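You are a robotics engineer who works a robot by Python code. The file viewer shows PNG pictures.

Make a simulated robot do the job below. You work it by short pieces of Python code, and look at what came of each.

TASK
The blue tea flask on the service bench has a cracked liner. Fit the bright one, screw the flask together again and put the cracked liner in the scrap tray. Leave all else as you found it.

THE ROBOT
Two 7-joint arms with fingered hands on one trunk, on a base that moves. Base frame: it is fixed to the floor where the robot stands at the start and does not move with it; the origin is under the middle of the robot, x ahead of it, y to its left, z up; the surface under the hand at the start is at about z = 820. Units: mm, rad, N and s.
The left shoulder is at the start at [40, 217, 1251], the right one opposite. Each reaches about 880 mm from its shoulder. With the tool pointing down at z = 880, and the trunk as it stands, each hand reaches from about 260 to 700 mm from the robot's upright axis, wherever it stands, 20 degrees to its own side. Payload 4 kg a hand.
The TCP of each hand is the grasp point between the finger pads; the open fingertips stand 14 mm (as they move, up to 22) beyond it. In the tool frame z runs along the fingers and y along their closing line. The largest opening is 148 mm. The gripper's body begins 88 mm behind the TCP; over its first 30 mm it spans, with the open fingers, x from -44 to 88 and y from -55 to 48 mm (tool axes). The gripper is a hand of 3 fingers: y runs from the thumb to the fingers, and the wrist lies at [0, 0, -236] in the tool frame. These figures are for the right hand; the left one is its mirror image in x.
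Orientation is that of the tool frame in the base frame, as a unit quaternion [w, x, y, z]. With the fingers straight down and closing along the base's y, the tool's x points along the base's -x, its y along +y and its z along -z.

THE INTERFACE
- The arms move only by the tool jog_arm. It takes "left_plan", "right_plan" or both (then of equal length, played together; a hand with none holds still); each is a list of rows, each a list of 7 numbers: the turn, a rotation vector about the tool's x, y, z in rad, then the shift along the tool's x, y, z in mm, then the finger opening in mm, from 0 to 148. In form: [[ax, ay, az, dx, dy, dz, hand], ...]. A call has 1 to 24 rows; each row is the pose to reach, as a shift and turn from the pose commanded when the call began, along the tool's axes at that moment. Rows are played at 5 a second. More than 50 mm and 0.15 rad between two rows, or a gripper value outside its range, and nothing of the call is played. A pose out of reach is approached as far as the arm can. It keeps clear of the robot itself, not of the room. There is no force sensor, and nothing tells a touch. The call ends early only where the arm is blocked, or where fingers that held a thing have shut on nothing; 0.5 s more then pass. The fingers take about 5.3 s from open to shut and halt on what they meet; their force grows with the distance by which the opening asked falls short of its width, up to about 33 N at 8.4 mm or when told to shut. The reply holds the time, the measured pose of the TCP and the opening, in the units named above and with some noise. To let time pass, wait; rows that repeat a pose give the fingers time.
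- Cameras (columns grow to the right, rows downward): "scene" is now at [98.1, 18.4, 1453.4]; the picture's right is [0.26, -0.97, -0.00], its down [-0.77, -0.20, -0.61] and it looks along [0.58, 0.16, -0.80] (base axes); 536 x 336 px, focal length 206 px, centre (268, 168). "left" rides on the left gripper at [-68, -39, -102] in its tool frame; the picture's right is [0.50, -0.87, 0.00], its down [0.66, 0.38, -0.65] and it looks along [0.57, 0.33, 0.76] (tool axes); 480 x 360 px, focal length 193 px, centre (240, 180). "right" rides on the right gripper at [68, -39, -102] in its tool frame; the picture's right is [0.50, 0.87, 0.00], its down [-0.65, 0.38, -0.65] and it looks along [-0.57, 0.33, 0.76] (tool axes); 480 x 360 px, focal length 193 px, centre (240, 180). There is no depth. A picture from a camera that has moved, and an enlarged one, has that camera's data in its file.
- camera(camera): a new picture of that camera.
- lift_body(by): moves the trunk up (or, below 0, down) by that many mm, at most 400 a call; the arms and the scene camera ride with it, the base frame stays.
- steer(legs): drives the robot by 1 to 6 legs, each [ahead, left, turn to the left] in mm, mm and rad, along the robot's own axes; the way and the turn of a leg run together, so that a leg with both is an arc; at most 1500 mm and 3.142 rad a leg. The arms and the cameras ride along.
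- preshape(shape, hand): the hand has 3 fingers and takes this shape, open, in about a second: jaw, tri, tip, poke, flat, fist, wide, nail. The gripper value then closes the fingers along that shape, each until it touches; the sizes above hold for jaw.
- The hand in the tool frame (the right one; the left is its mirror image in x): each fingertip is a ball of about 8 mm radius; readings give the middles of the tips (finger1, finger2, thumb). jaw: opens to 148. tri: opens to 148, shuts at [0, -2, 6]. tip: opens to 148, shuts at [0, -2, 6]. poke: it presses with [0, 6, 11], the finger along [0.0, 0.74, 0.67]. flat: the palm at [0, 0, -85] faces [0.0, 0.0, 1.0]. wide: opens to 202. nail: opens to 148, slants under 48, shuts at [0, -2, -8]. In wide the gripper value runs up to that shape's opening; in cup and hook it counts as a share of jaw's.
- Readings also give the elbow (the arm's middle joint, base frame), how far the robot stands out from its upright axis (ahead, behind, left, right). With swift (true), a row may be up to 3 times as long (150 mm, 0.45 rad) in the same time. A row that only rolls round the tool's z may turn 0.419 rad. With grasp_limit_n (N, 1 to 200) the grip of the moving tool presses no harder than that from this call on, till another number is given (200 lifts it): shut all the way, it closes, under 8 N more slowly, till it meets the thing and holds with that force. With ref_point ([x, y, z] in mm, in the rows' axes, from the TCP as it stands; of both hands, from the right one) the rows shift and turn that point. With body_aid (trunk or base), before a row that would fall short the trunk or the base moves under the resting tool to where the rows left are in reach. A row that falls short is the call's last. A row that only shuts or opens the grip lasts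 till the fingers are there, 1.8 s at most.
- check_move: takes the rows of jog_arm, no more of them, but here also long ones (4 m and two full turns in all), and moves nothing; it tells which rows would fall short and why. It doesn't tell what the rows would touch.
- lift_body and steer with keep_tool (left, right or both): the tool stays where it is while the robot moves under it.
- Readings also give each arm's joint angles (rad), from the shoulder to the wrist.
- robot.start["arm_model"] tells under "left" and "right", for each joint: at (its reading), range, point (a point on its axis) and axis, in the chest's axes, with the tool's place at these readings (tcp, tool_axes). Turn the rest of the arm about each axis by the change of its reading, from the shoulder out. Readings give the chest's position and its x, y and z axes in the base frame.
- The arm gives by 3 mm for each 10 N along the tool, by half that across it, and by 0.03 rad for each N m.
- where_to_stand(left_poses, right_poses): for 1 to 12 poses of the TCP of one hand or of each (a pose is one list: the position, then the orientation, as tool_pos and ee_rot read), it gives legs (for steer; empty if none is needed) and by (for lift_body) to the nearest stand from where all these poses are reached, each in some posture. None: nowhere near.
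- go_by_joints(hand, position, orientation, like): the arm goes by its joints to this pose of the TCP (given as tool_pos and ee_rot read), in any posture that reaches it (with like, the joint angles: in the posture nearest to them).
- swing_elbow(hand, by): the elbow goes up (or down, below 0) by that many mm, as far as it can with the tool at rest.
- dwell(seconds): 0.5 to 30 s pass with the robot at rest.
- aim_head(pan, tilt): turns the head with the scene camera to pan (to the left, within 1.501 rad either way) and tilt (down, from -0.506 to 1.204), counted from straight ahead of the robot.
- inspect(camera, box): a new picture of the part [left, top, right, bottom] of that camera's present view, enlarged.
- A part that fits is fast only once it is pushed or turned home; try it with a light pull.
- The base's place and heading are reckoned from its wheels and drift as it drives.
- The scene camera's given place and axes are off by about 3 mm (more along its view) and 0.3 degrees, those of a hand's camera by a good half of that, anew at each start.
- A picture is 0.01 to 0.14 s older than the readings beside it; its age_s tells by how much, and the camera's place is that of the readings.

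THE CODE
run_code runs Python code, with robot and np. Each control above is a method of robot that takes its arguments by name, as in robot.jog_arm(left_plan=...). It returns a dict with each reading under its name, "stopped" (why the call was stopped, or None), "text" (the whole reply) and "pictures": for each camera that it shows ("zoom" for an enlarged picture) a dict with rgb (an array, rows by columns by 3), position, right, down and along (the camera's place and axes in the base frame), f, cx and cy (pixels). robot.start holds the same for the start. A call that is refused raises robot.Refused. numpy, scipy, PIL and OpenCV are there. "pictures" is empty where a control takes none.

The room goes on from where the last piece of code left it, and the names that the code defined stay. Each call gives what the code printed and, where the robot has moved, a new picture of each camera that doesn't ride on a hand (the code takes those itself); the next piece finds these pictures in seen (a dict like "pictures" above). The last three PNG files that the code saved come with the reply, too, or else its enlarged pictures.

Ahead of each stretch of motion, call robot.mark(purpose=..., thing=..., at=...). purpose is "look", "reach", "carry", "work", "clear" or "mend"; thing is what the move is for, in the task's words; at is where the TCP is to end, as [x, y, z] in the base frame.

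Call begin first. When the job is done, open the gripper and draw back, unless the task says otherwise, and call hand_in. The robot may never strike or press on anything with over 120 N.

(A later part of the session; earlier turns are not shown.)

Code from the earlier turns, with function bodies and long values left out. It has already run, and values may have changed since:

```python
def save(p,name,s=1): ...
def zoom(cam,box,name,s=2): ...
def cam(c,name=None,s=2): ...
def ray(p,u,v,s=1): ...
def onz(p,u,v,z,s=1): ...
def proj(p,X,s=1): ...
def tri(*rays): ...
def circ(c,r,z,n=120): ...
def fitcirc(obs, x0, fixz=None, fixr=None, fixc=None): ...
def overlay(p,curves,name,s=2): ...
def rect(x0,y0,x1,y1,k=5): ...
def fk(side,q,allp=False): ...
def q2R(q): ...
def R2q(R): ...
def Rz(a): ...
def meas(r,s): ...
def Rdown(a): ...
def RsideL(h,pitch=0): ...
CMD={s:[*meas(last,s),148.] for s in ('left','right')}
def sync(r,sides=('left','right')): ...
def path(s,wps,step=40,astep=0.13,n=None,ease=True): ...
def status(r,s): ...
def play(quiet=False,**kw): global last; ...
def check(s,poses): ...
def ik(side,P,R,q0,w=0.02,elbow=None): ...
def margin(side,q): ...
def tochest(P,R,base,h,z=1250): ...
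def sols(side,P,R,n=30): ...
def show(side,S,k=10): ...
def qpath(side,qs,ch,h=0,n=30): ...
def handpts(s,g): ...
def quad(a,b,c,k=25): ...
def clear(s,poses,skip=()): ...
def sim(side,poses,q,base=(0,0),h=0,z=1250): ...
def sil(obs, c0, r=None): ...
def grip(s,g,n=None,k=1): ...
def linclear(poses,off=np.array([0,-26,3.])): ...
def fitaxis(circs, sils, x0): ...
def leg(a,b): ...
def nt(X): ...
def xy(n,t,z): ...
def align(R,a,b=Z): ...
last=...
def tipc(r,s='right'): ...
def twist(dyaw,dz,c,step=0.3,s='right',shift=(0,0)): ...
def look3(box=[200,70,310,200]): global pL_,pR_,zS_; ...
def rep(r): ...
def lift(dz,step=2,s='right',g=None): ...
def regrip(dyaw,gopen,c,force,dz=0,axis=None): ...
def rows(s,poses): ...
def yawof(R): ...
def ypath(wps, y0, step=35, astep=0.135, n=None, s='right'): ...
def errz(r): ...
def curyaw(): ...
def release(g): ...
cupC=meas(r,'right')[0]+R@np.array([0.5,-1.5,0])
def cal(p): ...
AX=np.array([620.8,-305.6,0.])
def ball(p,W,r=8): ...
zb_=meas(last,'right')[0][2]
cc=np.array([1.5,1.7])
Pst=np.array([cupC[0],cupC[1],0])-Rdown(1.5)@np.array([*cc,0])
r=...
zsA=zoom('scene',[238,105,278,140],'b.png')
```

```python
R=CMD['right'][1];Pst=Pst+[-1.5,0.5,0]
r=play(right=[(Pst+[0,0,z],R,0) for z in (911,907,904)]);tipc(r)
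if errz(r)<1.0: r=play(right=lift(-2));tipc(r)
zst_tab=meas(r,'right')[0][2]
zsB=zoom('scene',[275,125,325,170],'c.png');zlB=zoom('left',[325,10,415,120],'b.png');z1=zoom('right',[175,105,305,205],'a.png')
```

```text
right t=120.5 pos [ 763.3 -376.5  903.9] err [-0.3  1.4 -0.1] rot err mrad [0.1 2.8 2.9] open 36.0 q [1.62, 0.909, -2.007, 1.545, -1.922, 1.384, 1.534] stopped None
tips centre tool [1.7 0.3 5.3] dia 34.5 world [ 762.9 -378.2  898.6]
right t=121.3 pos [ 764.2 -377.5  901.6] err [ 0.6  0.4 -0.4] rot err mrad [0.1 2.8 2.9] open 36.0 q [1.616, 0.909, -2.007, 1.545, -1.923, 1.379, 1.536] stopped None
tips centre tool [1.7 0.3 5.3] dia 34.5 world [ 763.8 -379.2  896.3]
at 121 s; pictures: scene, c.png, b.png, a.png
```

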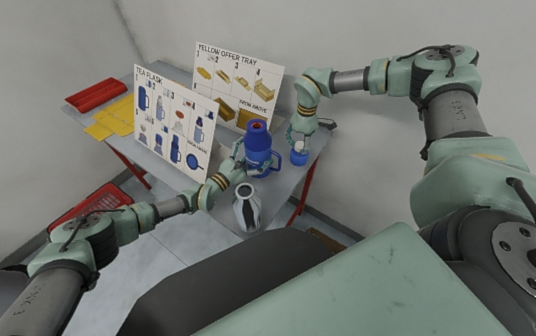

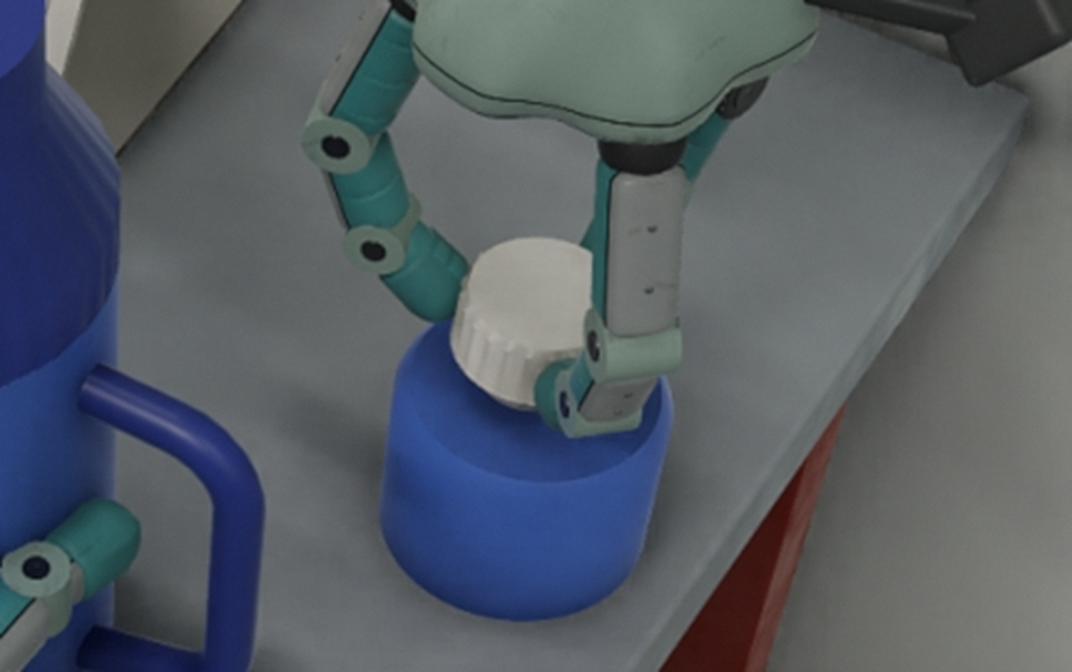

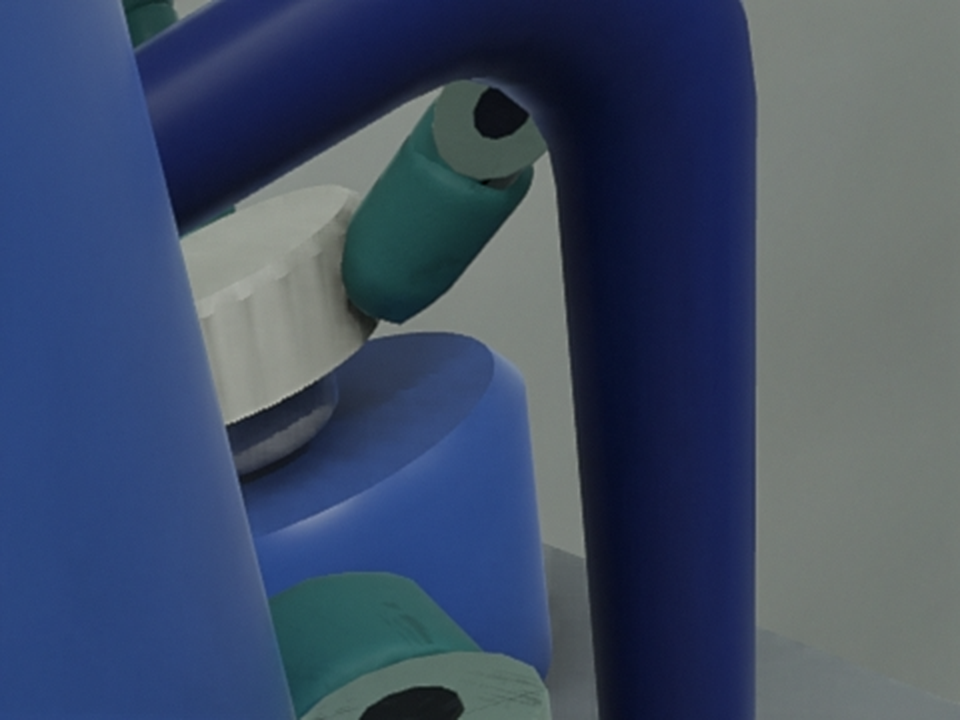

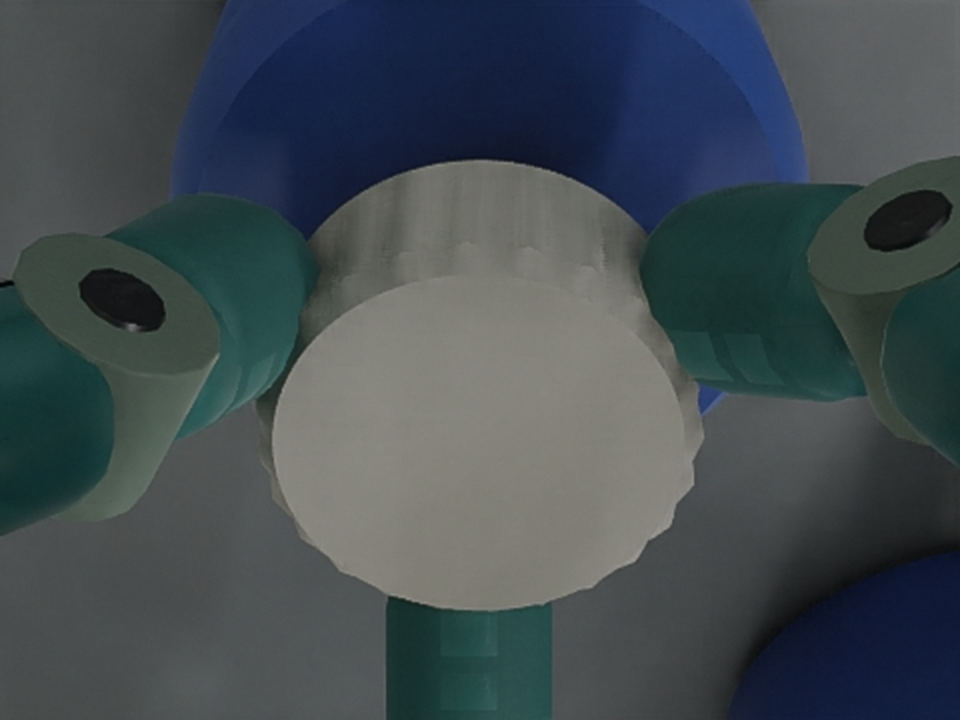

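```python
r=play(right=lift(-2.5,1.5));c_=tipc(r)
if errz(r)<0.6: r=play(right=lift(-1.5));c_=tipc(r)
zst_tab=meas(r,'right')[0][2];stC=meas(r,'right')[0]+R@np.array([1.2,0.6,0])
zlB=zoom('left',[325,10,415,120],'b.png')
robot.mark(purpose='clear',thing='flask stopper',at=(Pst+[0,0,940]).tolist())
release(54)
robot.mark(purpose='reach',thing='flask shoulder',at=(AX+[0,0,1034]).tolist())
pp=ypath([(Pst+[0,0,940],1.42,58),(Pst+[0,0,1045],1.05,72),(xy(585,-468,1088),0.75,80),(AX+[0,0,1068],0.5,80)],1.5,step=33)
r=play(right=pp);rep(r);look3();zR_=zoom('right',[180,90,300,200],'a.png');zlB=zoom('left',[325,10,415,120],'b.png')
```

```text
right t=122.2 pos [ 763.6 -377.9  899.1] err [ 0.   0.  -0.4] rot err mrad [0.1 2.8 2.9] open 36.0 q [1.611, 0.909, -2.007, 1.545, -1.925, 1.375, 1.539] stopped None
tips centre tool [1.7 0.3 5.3] dia 34.5 world [ 763.2 -379.6  893.8]
right t=122.5 pos [ 763.8 -377.8  898.9] err [0.2 0.1 0.9] rot err mrad [0.1 2.8 2.9] open 36.0 q [1.609, 0.909, -2.007, 1.541, -1.923, 1.375, 1.536] stopped None
tips centre tool [1.2 0.6 5.2] dia 35.1 world [ 763.1 -378.9  893.7]
opened 54.4 [[30.4, 17.7, 6.4], [-30.0, 17.8, 5.3], [-0.6, -35.1, 6.0]]
right t=126.6 pos [ 621.2 -305.6 1068.7] err [0.4 0.  0.7] rot err mrad [ 1.4  2.4 -4.7] open 79.0 q [1.845, 0.634, -1.826, 1.597, -1.906, 1.777, 2.686] stopped None
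tips centre tool [ 0.2 -0.3  5.7] dia 79.3 world [ 621.2 -306.  1063. ]
[[40.9, 24.4, 5.4], [-41.0, 23.7, 5.8], [0.3, -48.0, 6.0]]
left t=126.6 pos [ 620.4 -288.2  904.5] err [ 1. -1.  0.] rot err mrad [ 1.5 -1.3 -1.5] open 98.5 q [1.031, 0.119, -1.874, 1.175, -1.6, -0.607, -1.618] stopped None
[[-43.1, 33.4, 6.3], [42.5, 33.9, 6.3], [0.0, -69.4, 5.2]]
at 127 s; pictures: scene, c.png, a.png, b.png
```

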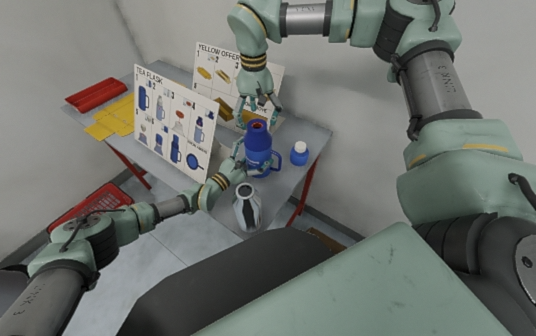

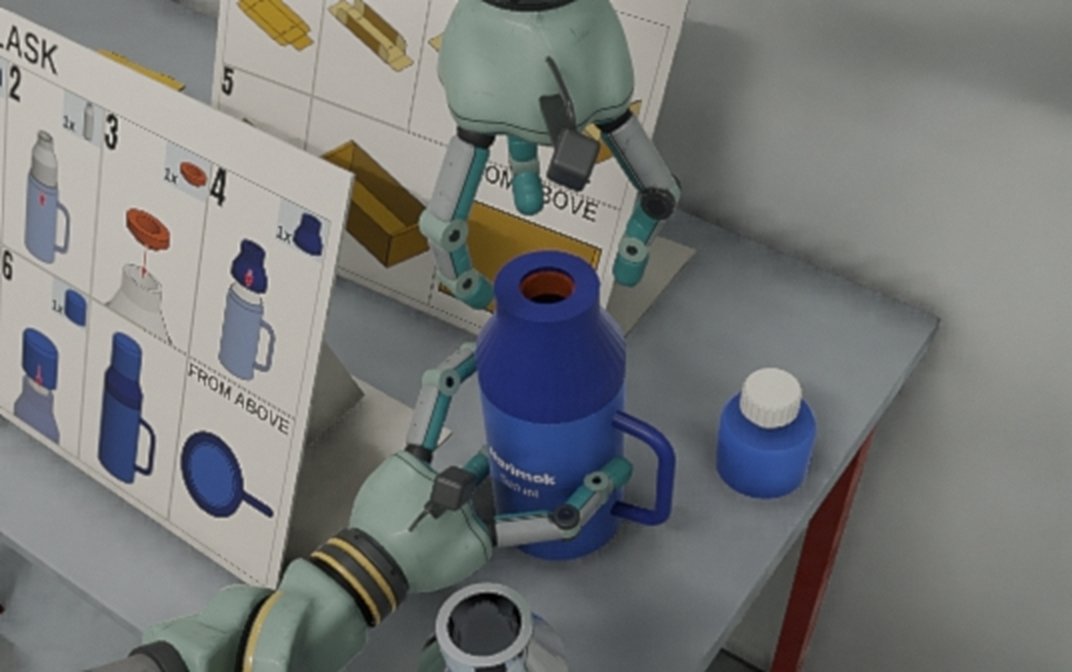

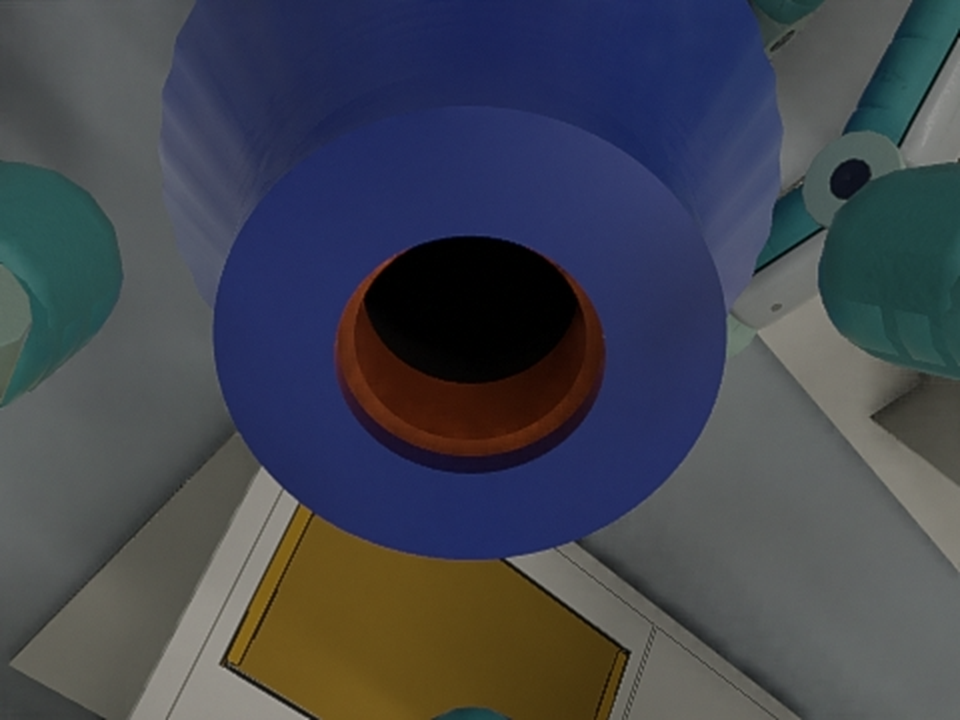

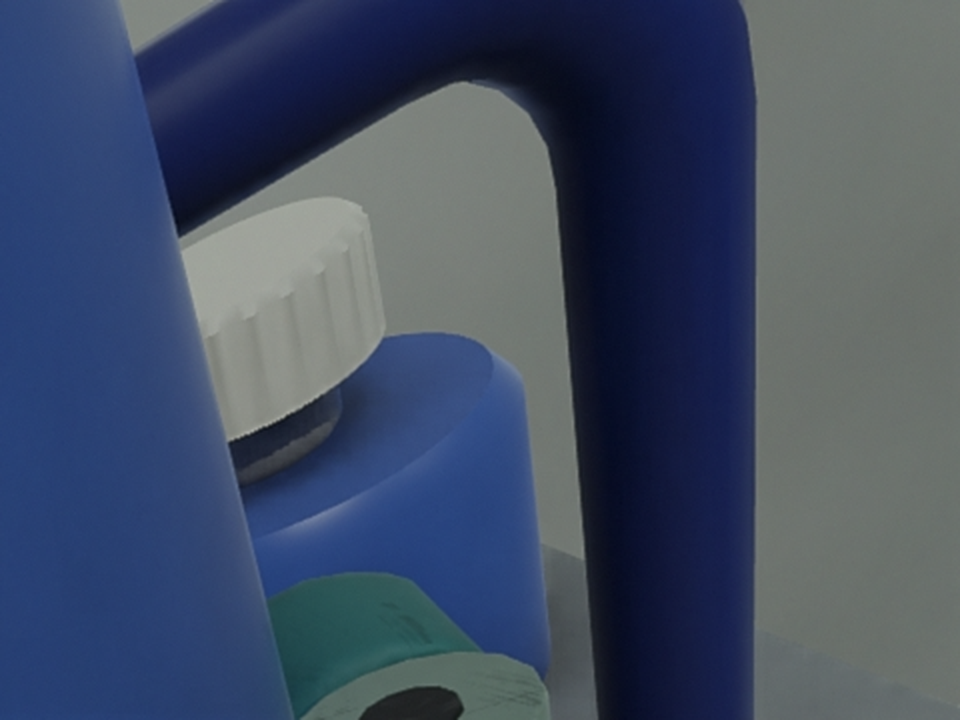

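```python
zc=cal(zR_);oSh=(zc,2,[(213,330),(240,230),(330,140),(470,105),(600,137),(695,225),(728,330),(690,450),(590,535),(470,560),(350,535),(250,450)])
print(fitcirc([oSh],[621,-306,1036,31],fixr=31),fitcirc([oSh],[621,-306,1036,31],fixc=AX[:2]));zShRef=zR_;pShRef=meas(last,'right')
r=play(right=ypath([(AX+[0,0,1035],0.45,76)],0.5,step=12));tipc(r)
r=grip('right',0,30);cc=rep(r)[:2];zsh0=meas(r,'right')[0][2]
robot.mark(purpose='work',thing='flask shoulder',at=(AX+[0,0,1045]).tolist())
r=play(right=twist(0.5,0.4,cc,0.17));rep(r)
r=play(right=twist(5.0,4.2,cc,0.32));rep(r);look3()
```

```text
(array([ 620. , -304.9, 1036.6,   31. ]), 0.1) (array([ 620.8, -305.6, 1036.8,   30.9]), 0.73)
right t=127.7 pos [ 621.4 -305.7 1034.7] err [ 0.6 -0.1 -0.3] rot err mrad [0.2 8.2 6. ] open 76.7 q [1.777, 0.641, -1.822, 1.606, -1.936, 1.724, 2.759] stopped None
tips centre tool [-0.4  0.7  6. ] dia 76.7 world [ 621.4 -304.9 1028.7]
right t=129.2 pos [ 621.8 -305.6 1035. ] err [1. 0. 0.] rot err mrad [0.2 8.2 6. ] open 54.8 q [1.777, 0.641, -1.822, 1.607, -1.937, 1.723, 2.763] stopped None
[[31.5, 19.1, 5.4], [-30.4, 17.2, 5.9], [0.8, -33.0, 4.4]]
tips centre tool [1.  1.9 5.2] dia 53.9 world [ 620.  -304.3 1029.8]
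[[31.5, 19.1, 5.4], [-30.4, 17.2, 5.9], [0.8, -33.0, 4.4]]
left t=129.2 pos [ 617.9 -287.3  906.8] err [-1.5 -0.1  2.3] rot err mrad [ 0.1 -2.8 -2.8] open 98.8 q [1.031, 0.119, -1.874, 1.175, -1.6, -0.609, -1.616] stopped None
[[-42.3, 34.1, 6.2], [43.5, 33.4, 6.1], [0.0, -69.4, 5.2]]
right t=130.5 pos [ 622.7 -304.2 1035.7] err [1.5 0.4 0.3] rot err mrad [-1.8  3.6 -3. ] open 55.0 q [1.799, 0.632, -1.861, 1.599, -1.904, 1.693, 2.274] stopped None
tips centre tool [1.5 1.6 4.8] dia 53.3 world [ 620.5 -304.4 1030.9]
[[33.0, 16.0, 4.2], [-28.0, 19.9, 5.9], [0.8, -33.0, 4.4]]
left t=130.5 pos [ 617.6 -287.7  906.4] err [-1.8 -0.5  1.9] rot err mrad [-1.3 -2.9  1.4] open 98.1 q [1.026, 0.12, -1.869, 1.176, -1.595, -0.607, -1.627] stopped None
[[-44.0, 35.1, 5.9], [42.0, 35.6, 6.1], [0.0, -69.4, 5.2]]
right t=134.4 pos [ 620.6 -306.5 1038.3] err [ 1.2 -0.  -1.3] rot err mrad [-0.3 -2.  -0.4] open 54.9 q [1.951, 0.581, -2.105, 1.618, -1.693, 1.487, -2.67] stopped None
tips centre tool [-0.3  2.1  4.7] dia 54.2 world [ 621.6 -304.6 1033.6]
[[30.7, 18.5, 4.9], [-31.5, 18.1, 4.8], [0.8, -33.0, 4.4]]
left t=134.4 pos [ 618.3 -287.4  907. ] err [-1.1 -0.2  2.5] rot err mrad [ 0.1 -2.8 -2.8] open 98.7 q [1.03, 0.117, -1.873, 1.171, -1.6, -0.611, -1.616] stopped None
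[[-42.4, 34.2, 6.2], [42.0, 32.9, 6.1], [0.0, -69.4, 5.2]]
at 134 s; pictures: scene, a.png, b.png, c.png
```

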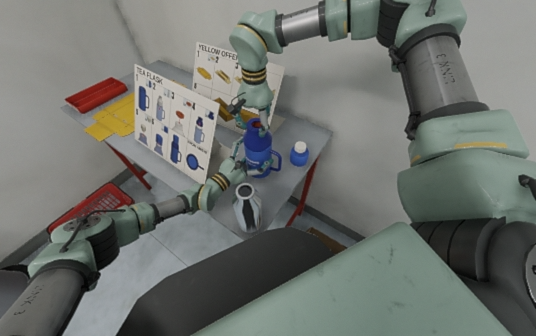

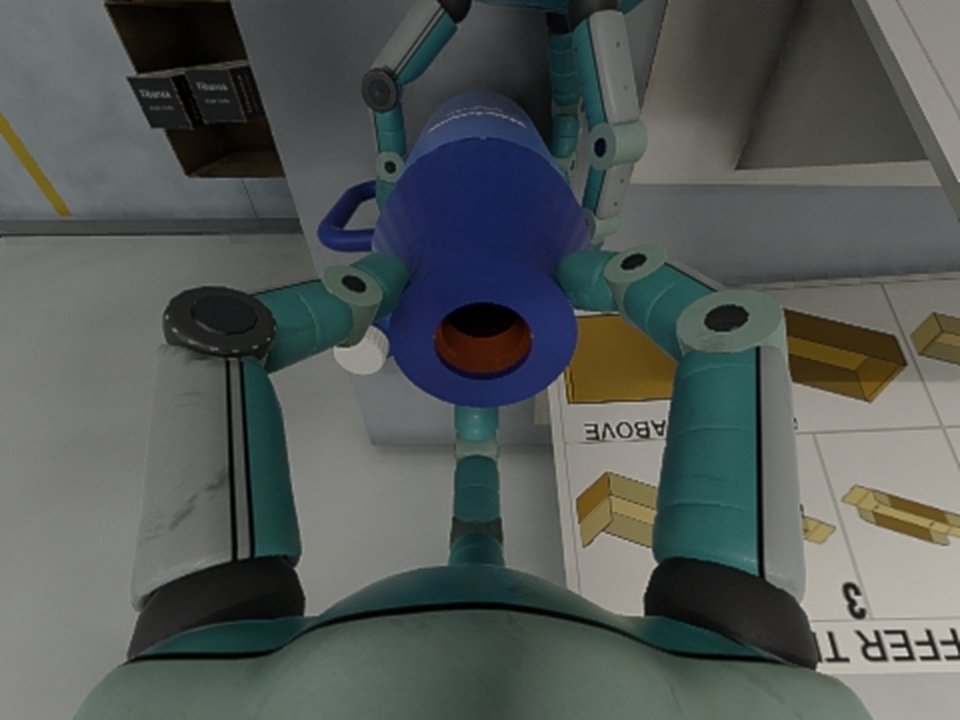

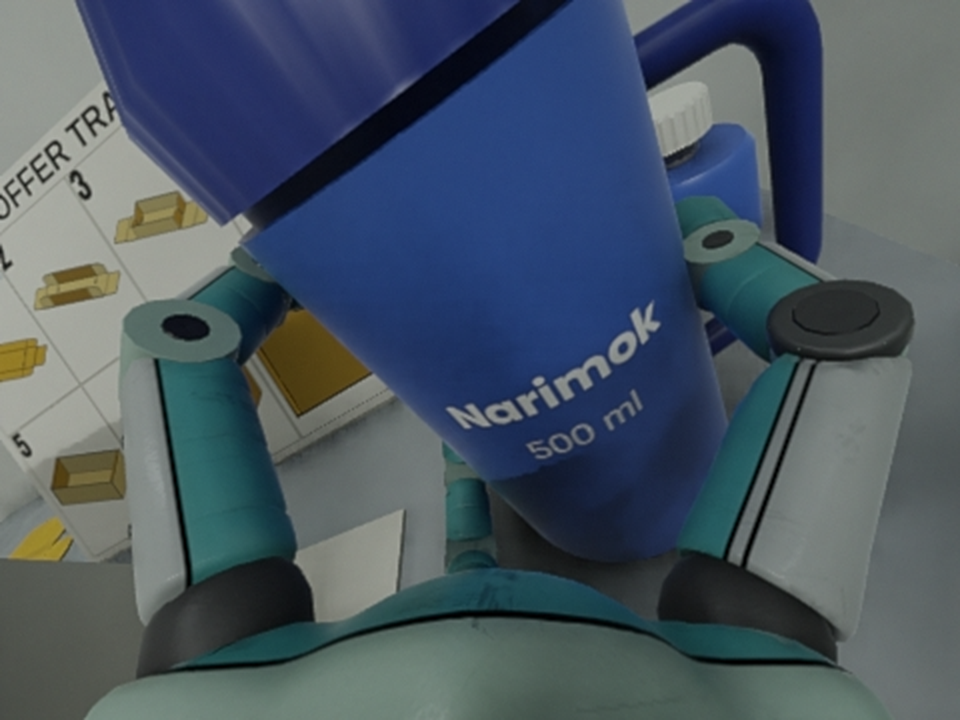

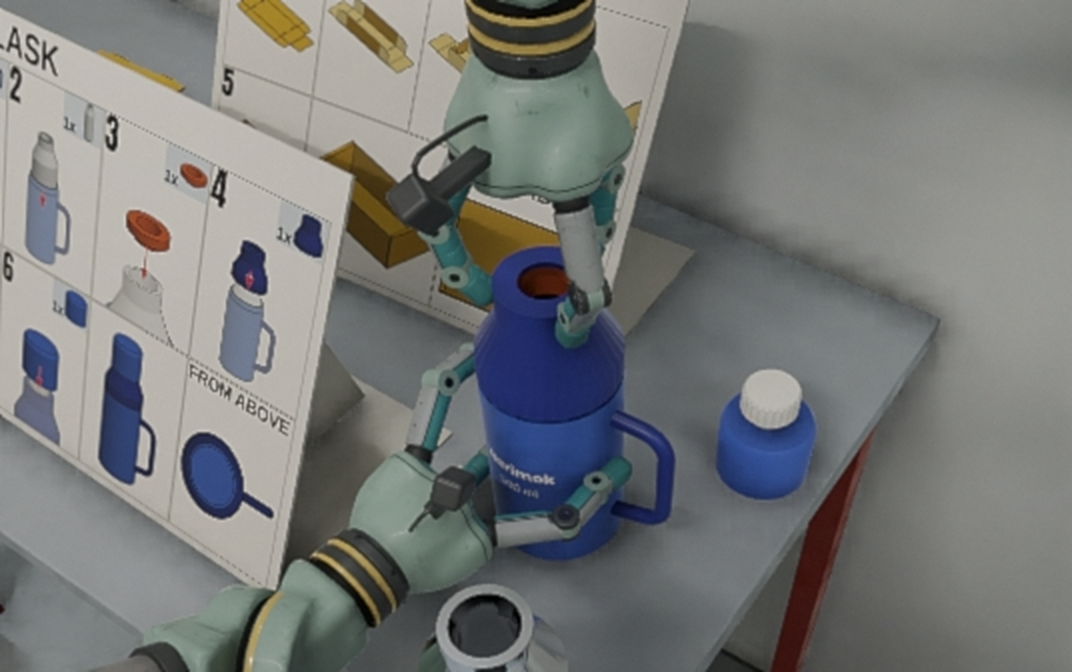

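```python
r=regrip(-5.45,76,cc,25,dz=-1,axis=AX);cc=rep(r)[:2];zsh1=meas(r,'right')[0][2]
r=play(right=twist(4.0,6,cc,0.32));rep(r);look3()
```

```text
opened 75.8
right t=140.6 pos [ 621.6 -305.1 1038.6] err [ 0.8  0.5 -0. ] rot err mrad [-0.5  1.9  1.1] open 56.3 q [1.785, 0.639, -1.827, 1.611, -1.934, 1.724, 2.721] stopped None
[[31.6, 17.6, 4.8], [-31.2, 18.3, 5.5], [-0.4, -34.1, 4.6]]
tips centre tool [0.  1.4 5. ] dia 55.0 world [ 620.9 -303.9 1033.6]
[[31.6, 17.6, 4.8], [-31.2, 18.3, 5.5], [-0.4, -34.1, 4.6]]
left t=140.6 pos [ 618.1 -287.4  906.6] err [-1.3 -0.2  2.1] rot err mrad [ 0.   0.  -2.8] open 98.8 q [1.031, 0.119, -1.874, 1.173, -1.6, -0.609, -1.616] stopped None
[[-43.1, 34.8, 6.2], [42.0, 32.9, 6.1], [0.0, -69.4, 5.2]]
right t=144.1 pos [ 617.9 -303.9 1044.7] err [-0.8  0.2  0.1] rot err mrad [-3.1 -2.5 -0.2] open 56.1 q [1.937, 0.583, -2.059, 1.6, -1.719, 1.541, -1.243] stopped None
tips centre tool [0.  1.4 5. ] dia 55.0 world [ 619.3 -304.2 1039.7]
[[31.6, 17.6, 4.8], [-31.2, 18.3, 5.5], [-0.4, -34.1, 4.6]]
left t=144.1 pos [ 617.9 -287.8  906.5] err [-1.5 -0.6  2. ] rot err mrad [ 1.5 -1.3 -4.3] open 98.8 q [1.031, 0.119, -1.874, 1.173, -1.602, -0.609, -1.616] stopped None
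[[-42.6, 34.3, 6.6], [42.0, 32.9, 6.1], [0.0, -69.4, 5.2]]
at 144 s; pictures: scene, a.png, b.png, c.png
```

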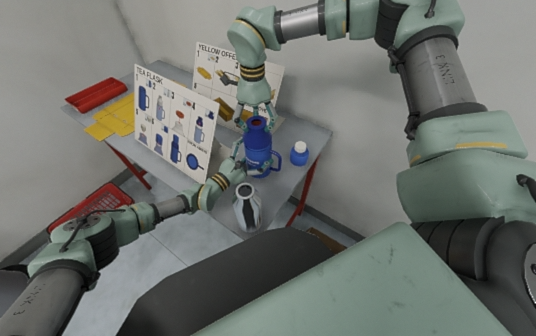

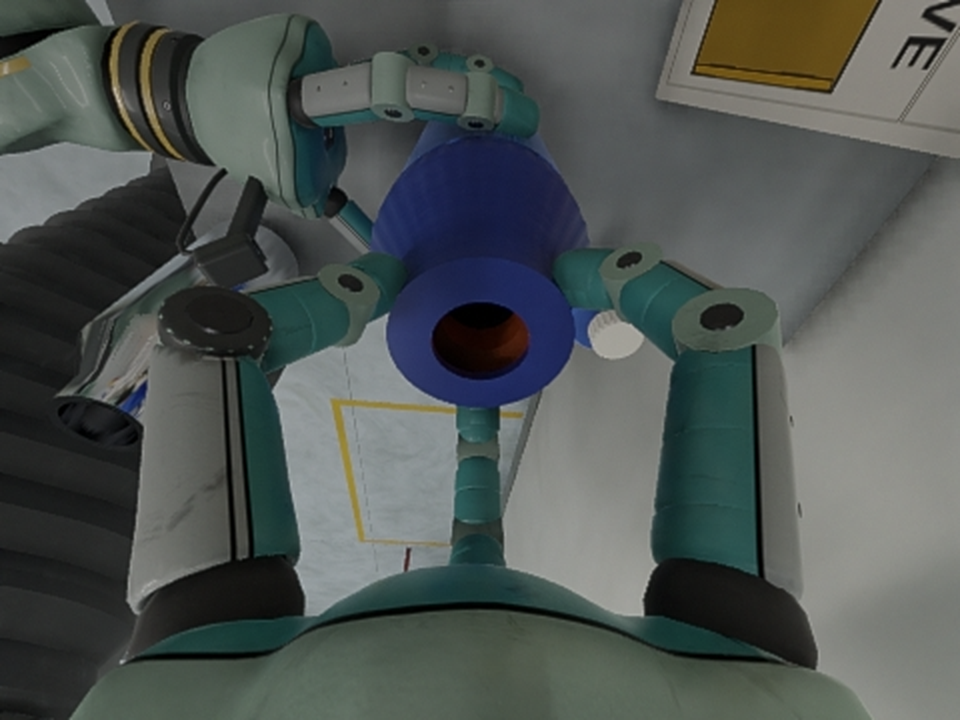

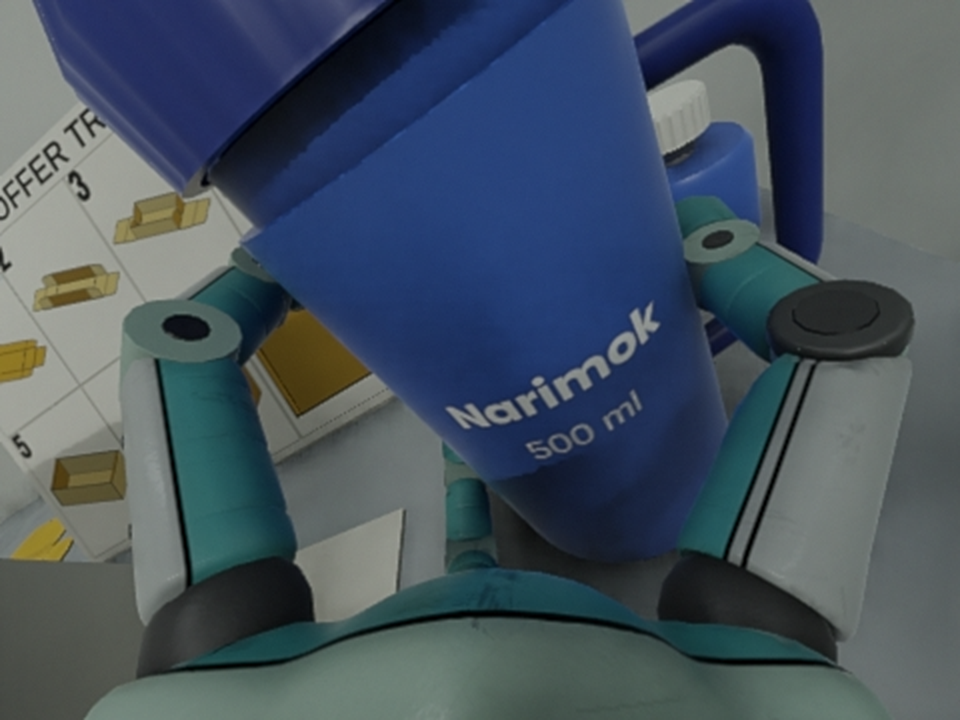

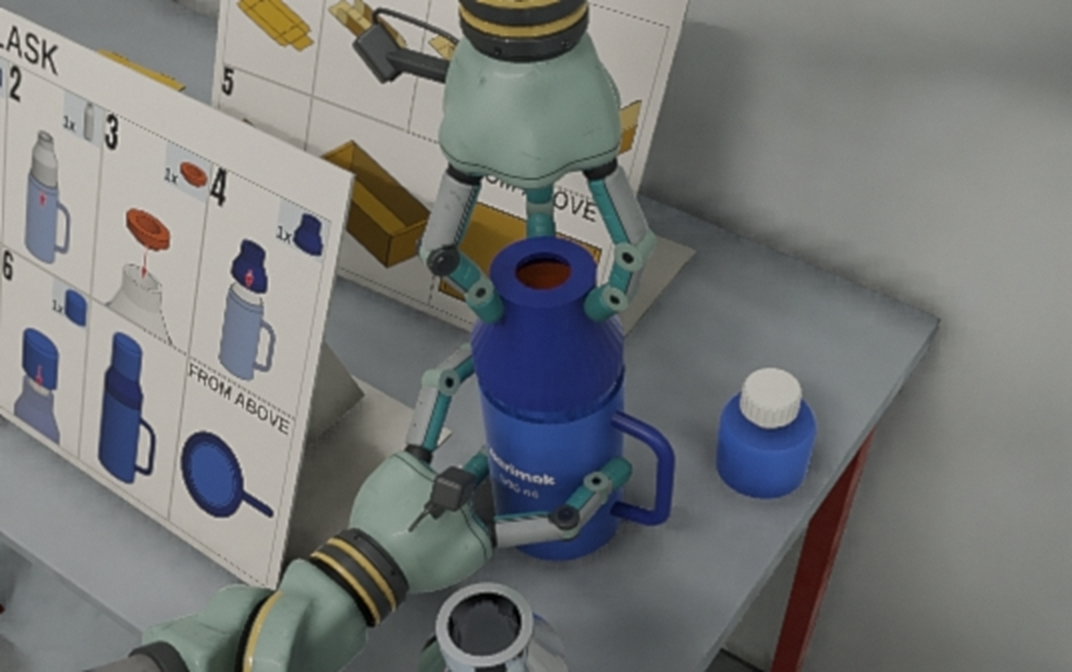

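```python
Psh=xy(755,-503,0)
robot.mark(purpose='carry',thing='flask shoulder',at=(Psh+[0,0,888]).tolist())
p,R,g=CMD['right']
r=play(right=[(p+[0.7,-0.4,4],R,0),(p+[1.4,-0.8,9],R,0)]);status(r,'left')
if errz(r)>-1.2:
    y=curyaw();p=CMD['right'][0];print(y)
    pp=ypath([(p+[0,0,58],y-0.45),(xy(565,-445,1122),y-0.9),(xy(715,-500,1060),y-1.7),(Psh+[0,0,985],y-2.2),(Psh+[0,0,898],1.5)],y,step=30)
    rr=check('right',pp+[(Psh+[0,0,884],Rdown(1.5),0)]);clear('right',[(p,R,66) for p,R,g in pp])
    if 'every row' in rr['text']: r=play(right=pp);rep(r)
look3([220,90,340,200])
```

```text
right t=144.9 pos [ 619.9 -305.9 1053.3] err [-0.2 -1.  -0.3] rot err mrad [-3.1 -2.5 -0.2] open 56.1 q [1.953, 0.586, -2.058, 1.599, -1.714, 1.555, -1.257] stopped None
left t=144.9 pos [ 617.9 -287.8  906.6] err [-1.5 -0.6  2.1] rot err mrad [ 1.4  0.1 -1.4] open 98.8 q [1.031, 0.119, -1.874, 1.173, -1.602, -0.609, -1.618] stopped None
4.5
24 rows: every row is in reach
right fingertips at the last pose, as now bent (base frame): [[841.0, -370.0, 879.0], [845.0, -308.0, 879.0], [895.0, -343.0, 879.0]]
clear {'card1': 69, 'card2': 87, 'table': 58, 'flask': 48, 'liner': 157}
right t=150.1 pos [ 860.3 -340.7  897.7] err [-0.5 -0.  -0.3] rot err mrad [-2.7  2.9  0.1] open 56.4 q [1.559, 0.787, -2.016, 0.997, -1.719, 1.401, 1.072] stopped None
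tips centre tool [-0.2  1.5  5. ] dia 55.3 world [ 858.8 -340.4  892.7]
[[31.6, 17.6, 4.8], [-31.2, 19.1, 5.6], [-0.4, -34.1, 4.6]]
left t=150.1 pos [ 618.1 -287.6  906.5] err [-1.3 -0.4  2. ] rot err mrad [ 1.5 -1.3 -4.3] open 98.8 q [1.03, 0.119, -1.876, 1.171, -1.604, -0.611, -1.613] stopped None
[[-42.2, 33.3, 5.5], [42.0, 32.9, 6.1], [0.0, -69.4, 5.2]]
at 150 s; pictures: scene, a.png, b.png, c.png
```

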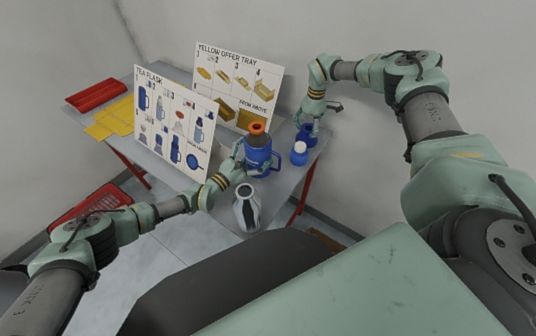

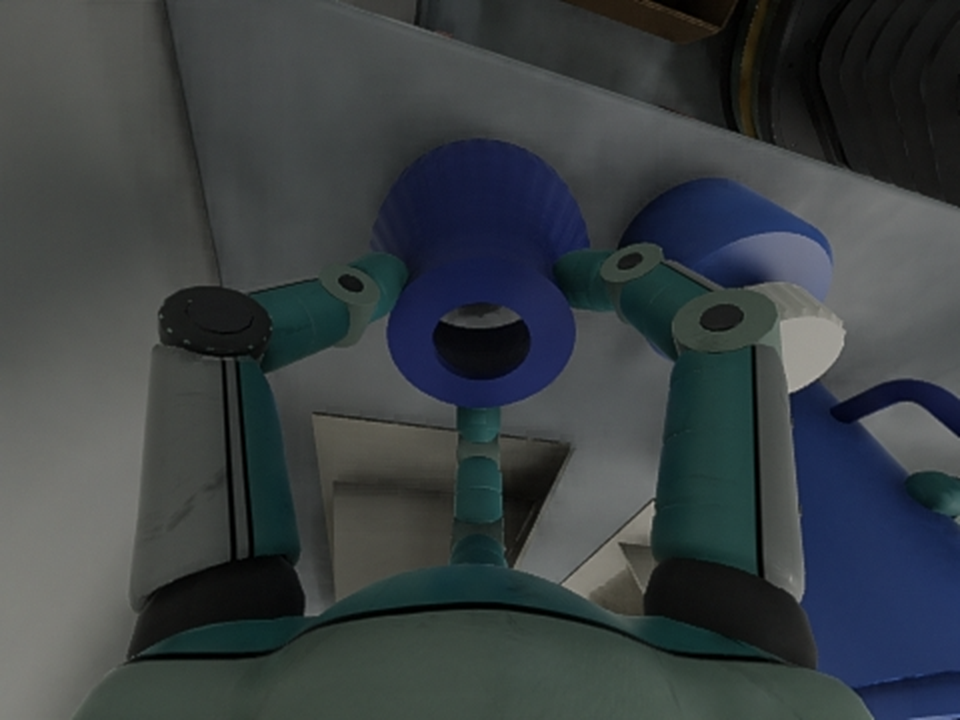

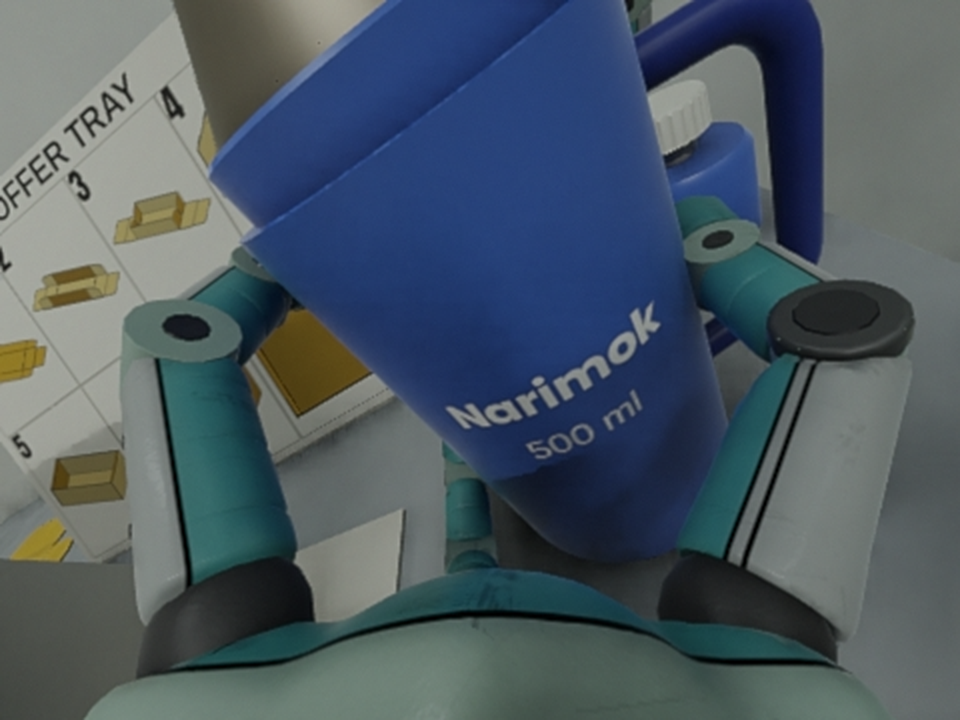

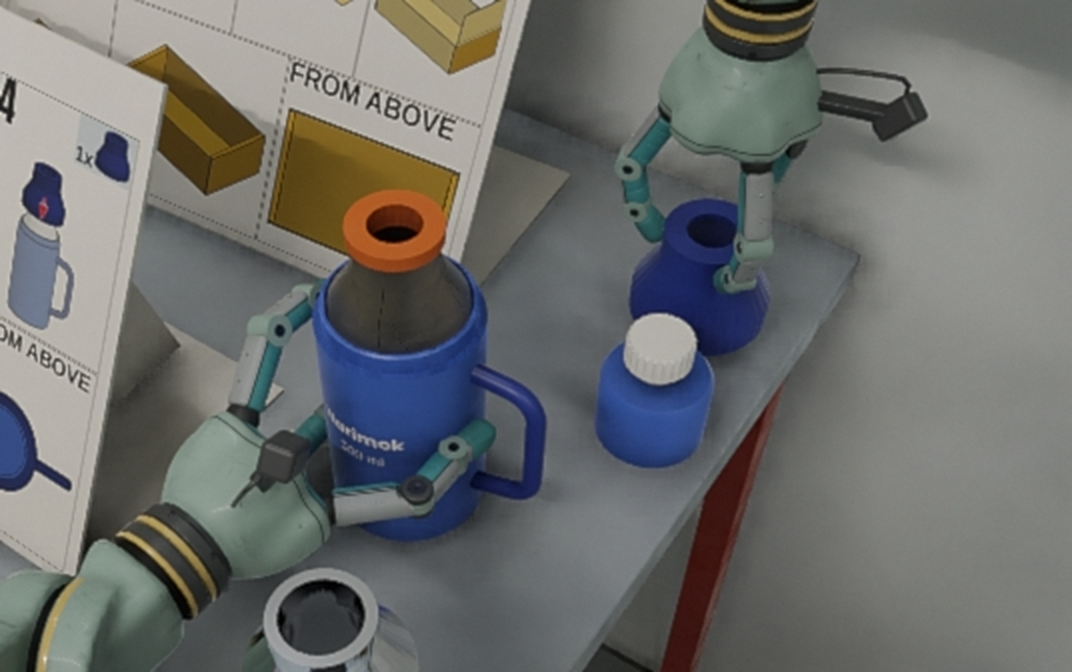

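```python
refS=zoom('scene',[238,110,278,160],'c.png');refL=zoom('left',[60,0,230,130],'b.png')
R=CMD['right'][1]
r=play(right=[(Psh+[0,0,z],R,0) for z in (892,888,885.5)]);tipc(r)
for i in range(2):
    if errz(r)<0.7: r=play(right=lift(-2));tipc(r)
zsh_tab=meas(r,'right')[0][2];shC=meas(r,'right')[0]+R@np.array([-0.1,1.45,0])
robot.mark(purpose='clear',thing='flask shoulder',at=(Psh+[0,0,930]).tolist())
release(74)
robot.mark(purpose='reach',thing='seal ring',at=(AX+[0,0,1037]).tolist())
pp=ypath([(Psh+[0,0,935],1.5,74),(xy(700,-492,1040),1.5,70),(xy(590,-450,1082),1.5,66),(AX+[0,0,1064],1.5,66)],1.5,step=33)
r=play(right=pp);rep(r);zR_=zoom('right',[170,70,310,200],'a.png');ringRef=zR_;ringRefPose=meas(r,'right')
```

```text
right t=151.1 pos [ 860.3 -338.4  885.1] err [-0.5  2.3 -0.4] rot err mrad [-2.7  2.9  1.5] open 56.4 q [1.529, 0.773, -2.009, 0.963, -1.71, 1.384, 1.061] stopped None
tips centre tool [-0.2  1.5  5. ] dia 55.3 world [ 858.8 -338.1  880.1]
right t=151.6 pos [ 862.3 -339.9  883.2] err [ 1.5  0.8 -0.3] rot err mrad [0.1 2.8 1.5] open 56.4 q [1.527, 0.775, -2.007, 0.967, -1.71, 1.379, 1.066] stopped None
tips centre tool [-0.2  1.5  5. ] dia 55.3 world [ 860.8 -339.6  878.2]
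right t=151.9 pos [ 862.5 -339.8  882.9] err [1.7 0.9 1.4] rot err mrad [-2.7  2.9  1.5] open 56.4 q [1.524, 0.771, -2.007, 0.96, -1.709, 1.381, 1.061] stopped None
tips centre tool [-0.2  1.5  5. ] dia 55.3 world [ 861.  -339.5  877.9]
opened 73.6 [[39.4, 23.2, 5.6], [-38.9, 23.9, 5.9], [-0.5, -44.4, 5.3]]
right t=156.1 pos [ 620.7 -303.4 1064.9] err [-0.1  2.2  0.9] rot err mrad [-1.4  1.5  1.5] open 66.5 q [1.937, 0.6, -1.993, 1.592, -1.759, 1.63, 1.717] stopped None
tips centre tool [-0.   0.2  6.2] dia 66.1 world [ 620.4 -303.4 1058.7]
[[35.4, 21.0, 6.0], [-35.6, 20.7, 6.4], [0.2, -40.8, 6.2]]
left t=156.1 pos [ 618.1 -287.6  906.6] err [-1.3 -0.4  2.1] rot err mrad [ 2.8  0.1 -2.8] open 98.8 q [1.031, 0.119, -1.874, 1.173, -1.6, -0.607, -1.618] stopped None
[[-42.2, 33.3, 5.5], [42.0, 32.9, 6.1], [0.0, -69.4, 5.2]]
at 156 s; pictures: scene, c.png, b.png, a.png
```

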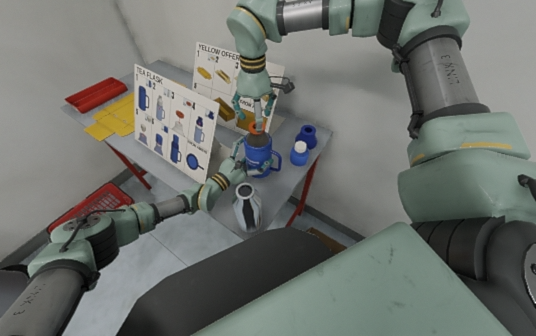

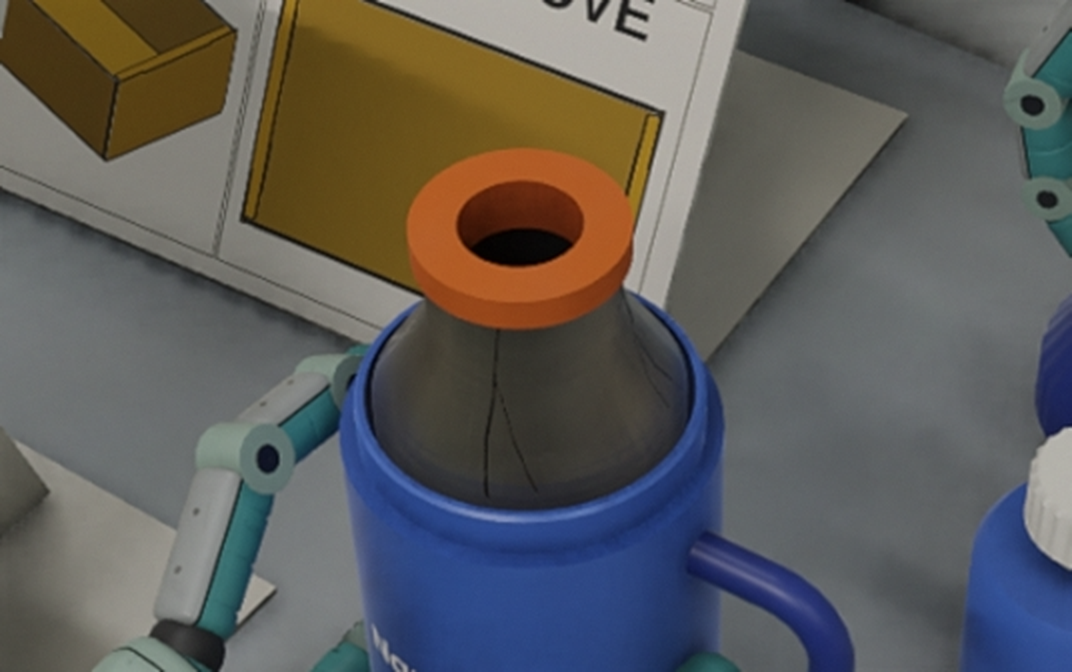

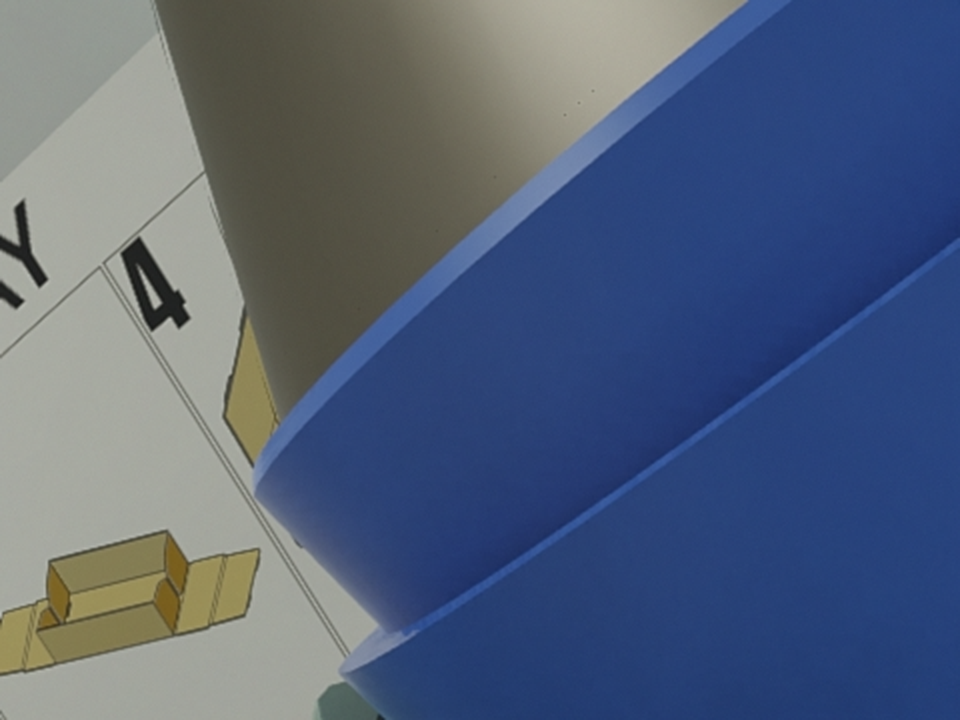

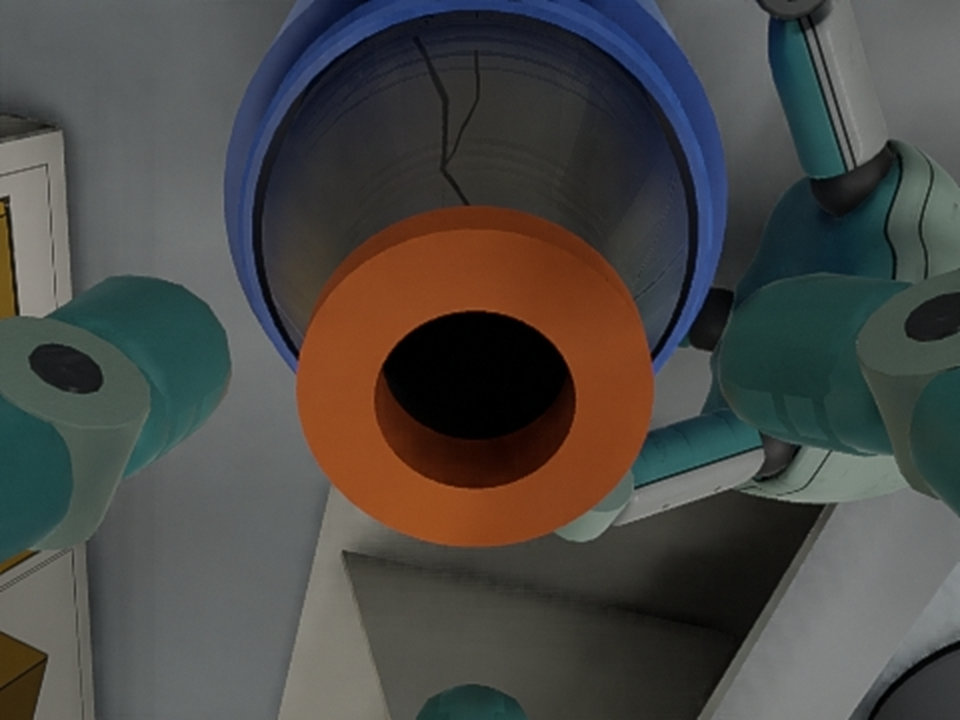

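```python
oA=(zsA,2,[(317,390),(345,320),(420,273),(515,259),(610,275),(685,325),(711,392),(680,462),(600,512),(515,526),(420,510),(345,460)])
x,e=fitcirc([oA],[622,-309,1036.6,31],fixz=1036.6);print(x,e)
oB=(refS,2,[(407,228),(430,180),(480,153),(520,148),(590,165),(634,220),(610,270),(560,298),(515,303),(440,282)])
print('ring top',fitcirc([oB],[622,-309,1033,25],fixc=x[:2]))
print('ring flange bottom',fitcirc([(refS,2,[(430,296),(470,320),(520,329),(570,320),(610,296)])],[622,-309,1026,25],fixc=x[:2]))
zc=cal(ringRef)
oR=(zc,2,[(297,385),(320,310),(385,250),(475,229),(565,250),(630,310),(654,385),(630,465),(560,527),(475,547),(385,525),(320,462)])
print(fitcirc([oR],[621,-305,1033,25],fixz=1033))
oRim=(zc,2,[(252,240),(275,140),(350,50),(475,10),(600,50),(675,140),(699,240),(680,320),(272,320)])
print('rim inner',fitcirc([oRim],[621,-305,981,39],fixz=981))
```

```text
[ 624.3 -309.9 1036.6   30.9] 0.41
ring top (array([ 624.3, -309.9, 1031.7,   25.5]), 0.35)
ring flange bottom (array([ 624.3, -309.9, 1023.2,   24.7]), 0.15)
(array([ 619.2, -305.8, 1033. ,   25.2]), 0.13)
rim inner (array([ 619.1, -305.2,  981. ,   39.6]), 0.23)
at 156 s; pictures: none, as the robot has not moved
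```

```python
AX=np.array([619.8,-305.2,0])
r=play(right=ypath([(AX+[0,-0.7,1036.7],1.5,62)],1.5,step=10));tipc(r)
r=grip('right',0,14);cc=rep(r)[:2];zr0=meas(r,'right')[0][2];ringIn0=zoom('right',[170,70,310,200],'a.png')
robot.mark(purpose='carry',thing='seal ring',at=[float(stC[0]),float(stC[1]),917.])
r=play(right=lift(12,4));rep(r);ringIn=zoom('right',[170,70,310,200],'b.png');zS_=zoom('scene',[238,105,278,155],'c.png')
```

```text
right t=157.1 pos [ 619.4 -305.9 1038.9] err [-0.4  0.   2.2] rot err mrad [-1.4  1.5  1.5] open 61.8 q [1.887, 0.607, -1.995, 1.611, -1.787, 1.583, 1.758] stopped None
tips centre tool [-1.  -0.4  6.4] dia 61.1 world [ 619.9 -304.9 1032.5]
right t=158.4 pos [ 619.4 -306.  1038.7] err [-0.4 -0.1  2. ] rot err mrad [-2.7  2.9  1.5] open 44.2 q [1.887, 0.607, -1.995, 1.611, -1.785, 1.581, 1.758] stopped None
[[25.0, 14.7, 5.8], [-25.8, 14.9, 6.0], [-0.5, -30.1, 5.2]]
tips centre tool [-0.5 -0.5  5.7] dia 43.3 world [ 619.9 -305.6 1033. ]
[[25.0, 14.7, 5.8], [-25.8, 14.9, 6.0], [-0.5, -30.1, 5.2]]
left t=158.4 pos [ 618.2 -287.7  906.6] err [-1.2 -0.5  2.1] rot err mrad [ 2.9 -1.3 -5.7] open 98.8 q [1.031, 0.119, -1.874, 1.173, -1.602, -0.609, -1.616] stopped None
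[[-42.2, 33.3, 5.5], [42.0, 32.9, 6.1], [0.0, -69.4, 5.2]]
right t=159.4 pos [ 619.4 -307.4 1048.5] err [-0.4 -1.5 -0.2] rot err mrad [-2.7  2.9  1.5] open 44.2 q [1.906, 0.606, -1.991, 1.609, -1.778, 1.6, 1.747] stopped None
tips centre tool [-0.5 -0.5  5.7] dia 43.3 world [ 619.9 -307.  1042.8]
[[25.0, 14.7, 5.8], [-25.8, 14.9, 6.0], [-0.5, -30.1, 5.2]]
left t=159.4 pos [ 618.1 -287.7  906.6] err [-1.3 -0.5  2.1] rot err mrad [ 1.5 -1.3 -1.5] open 98.8 q [1.031, 0.119, -1.874, 1.173, -1.602, -0.609, -1.616] stopped None
[[-42.2, 33.3, 5.5], [42.0, 32.9, 6.1], [0.0, -69.4, 5.2]]
at 159 s; pictures: scene, a.png, b.png, c.png
```

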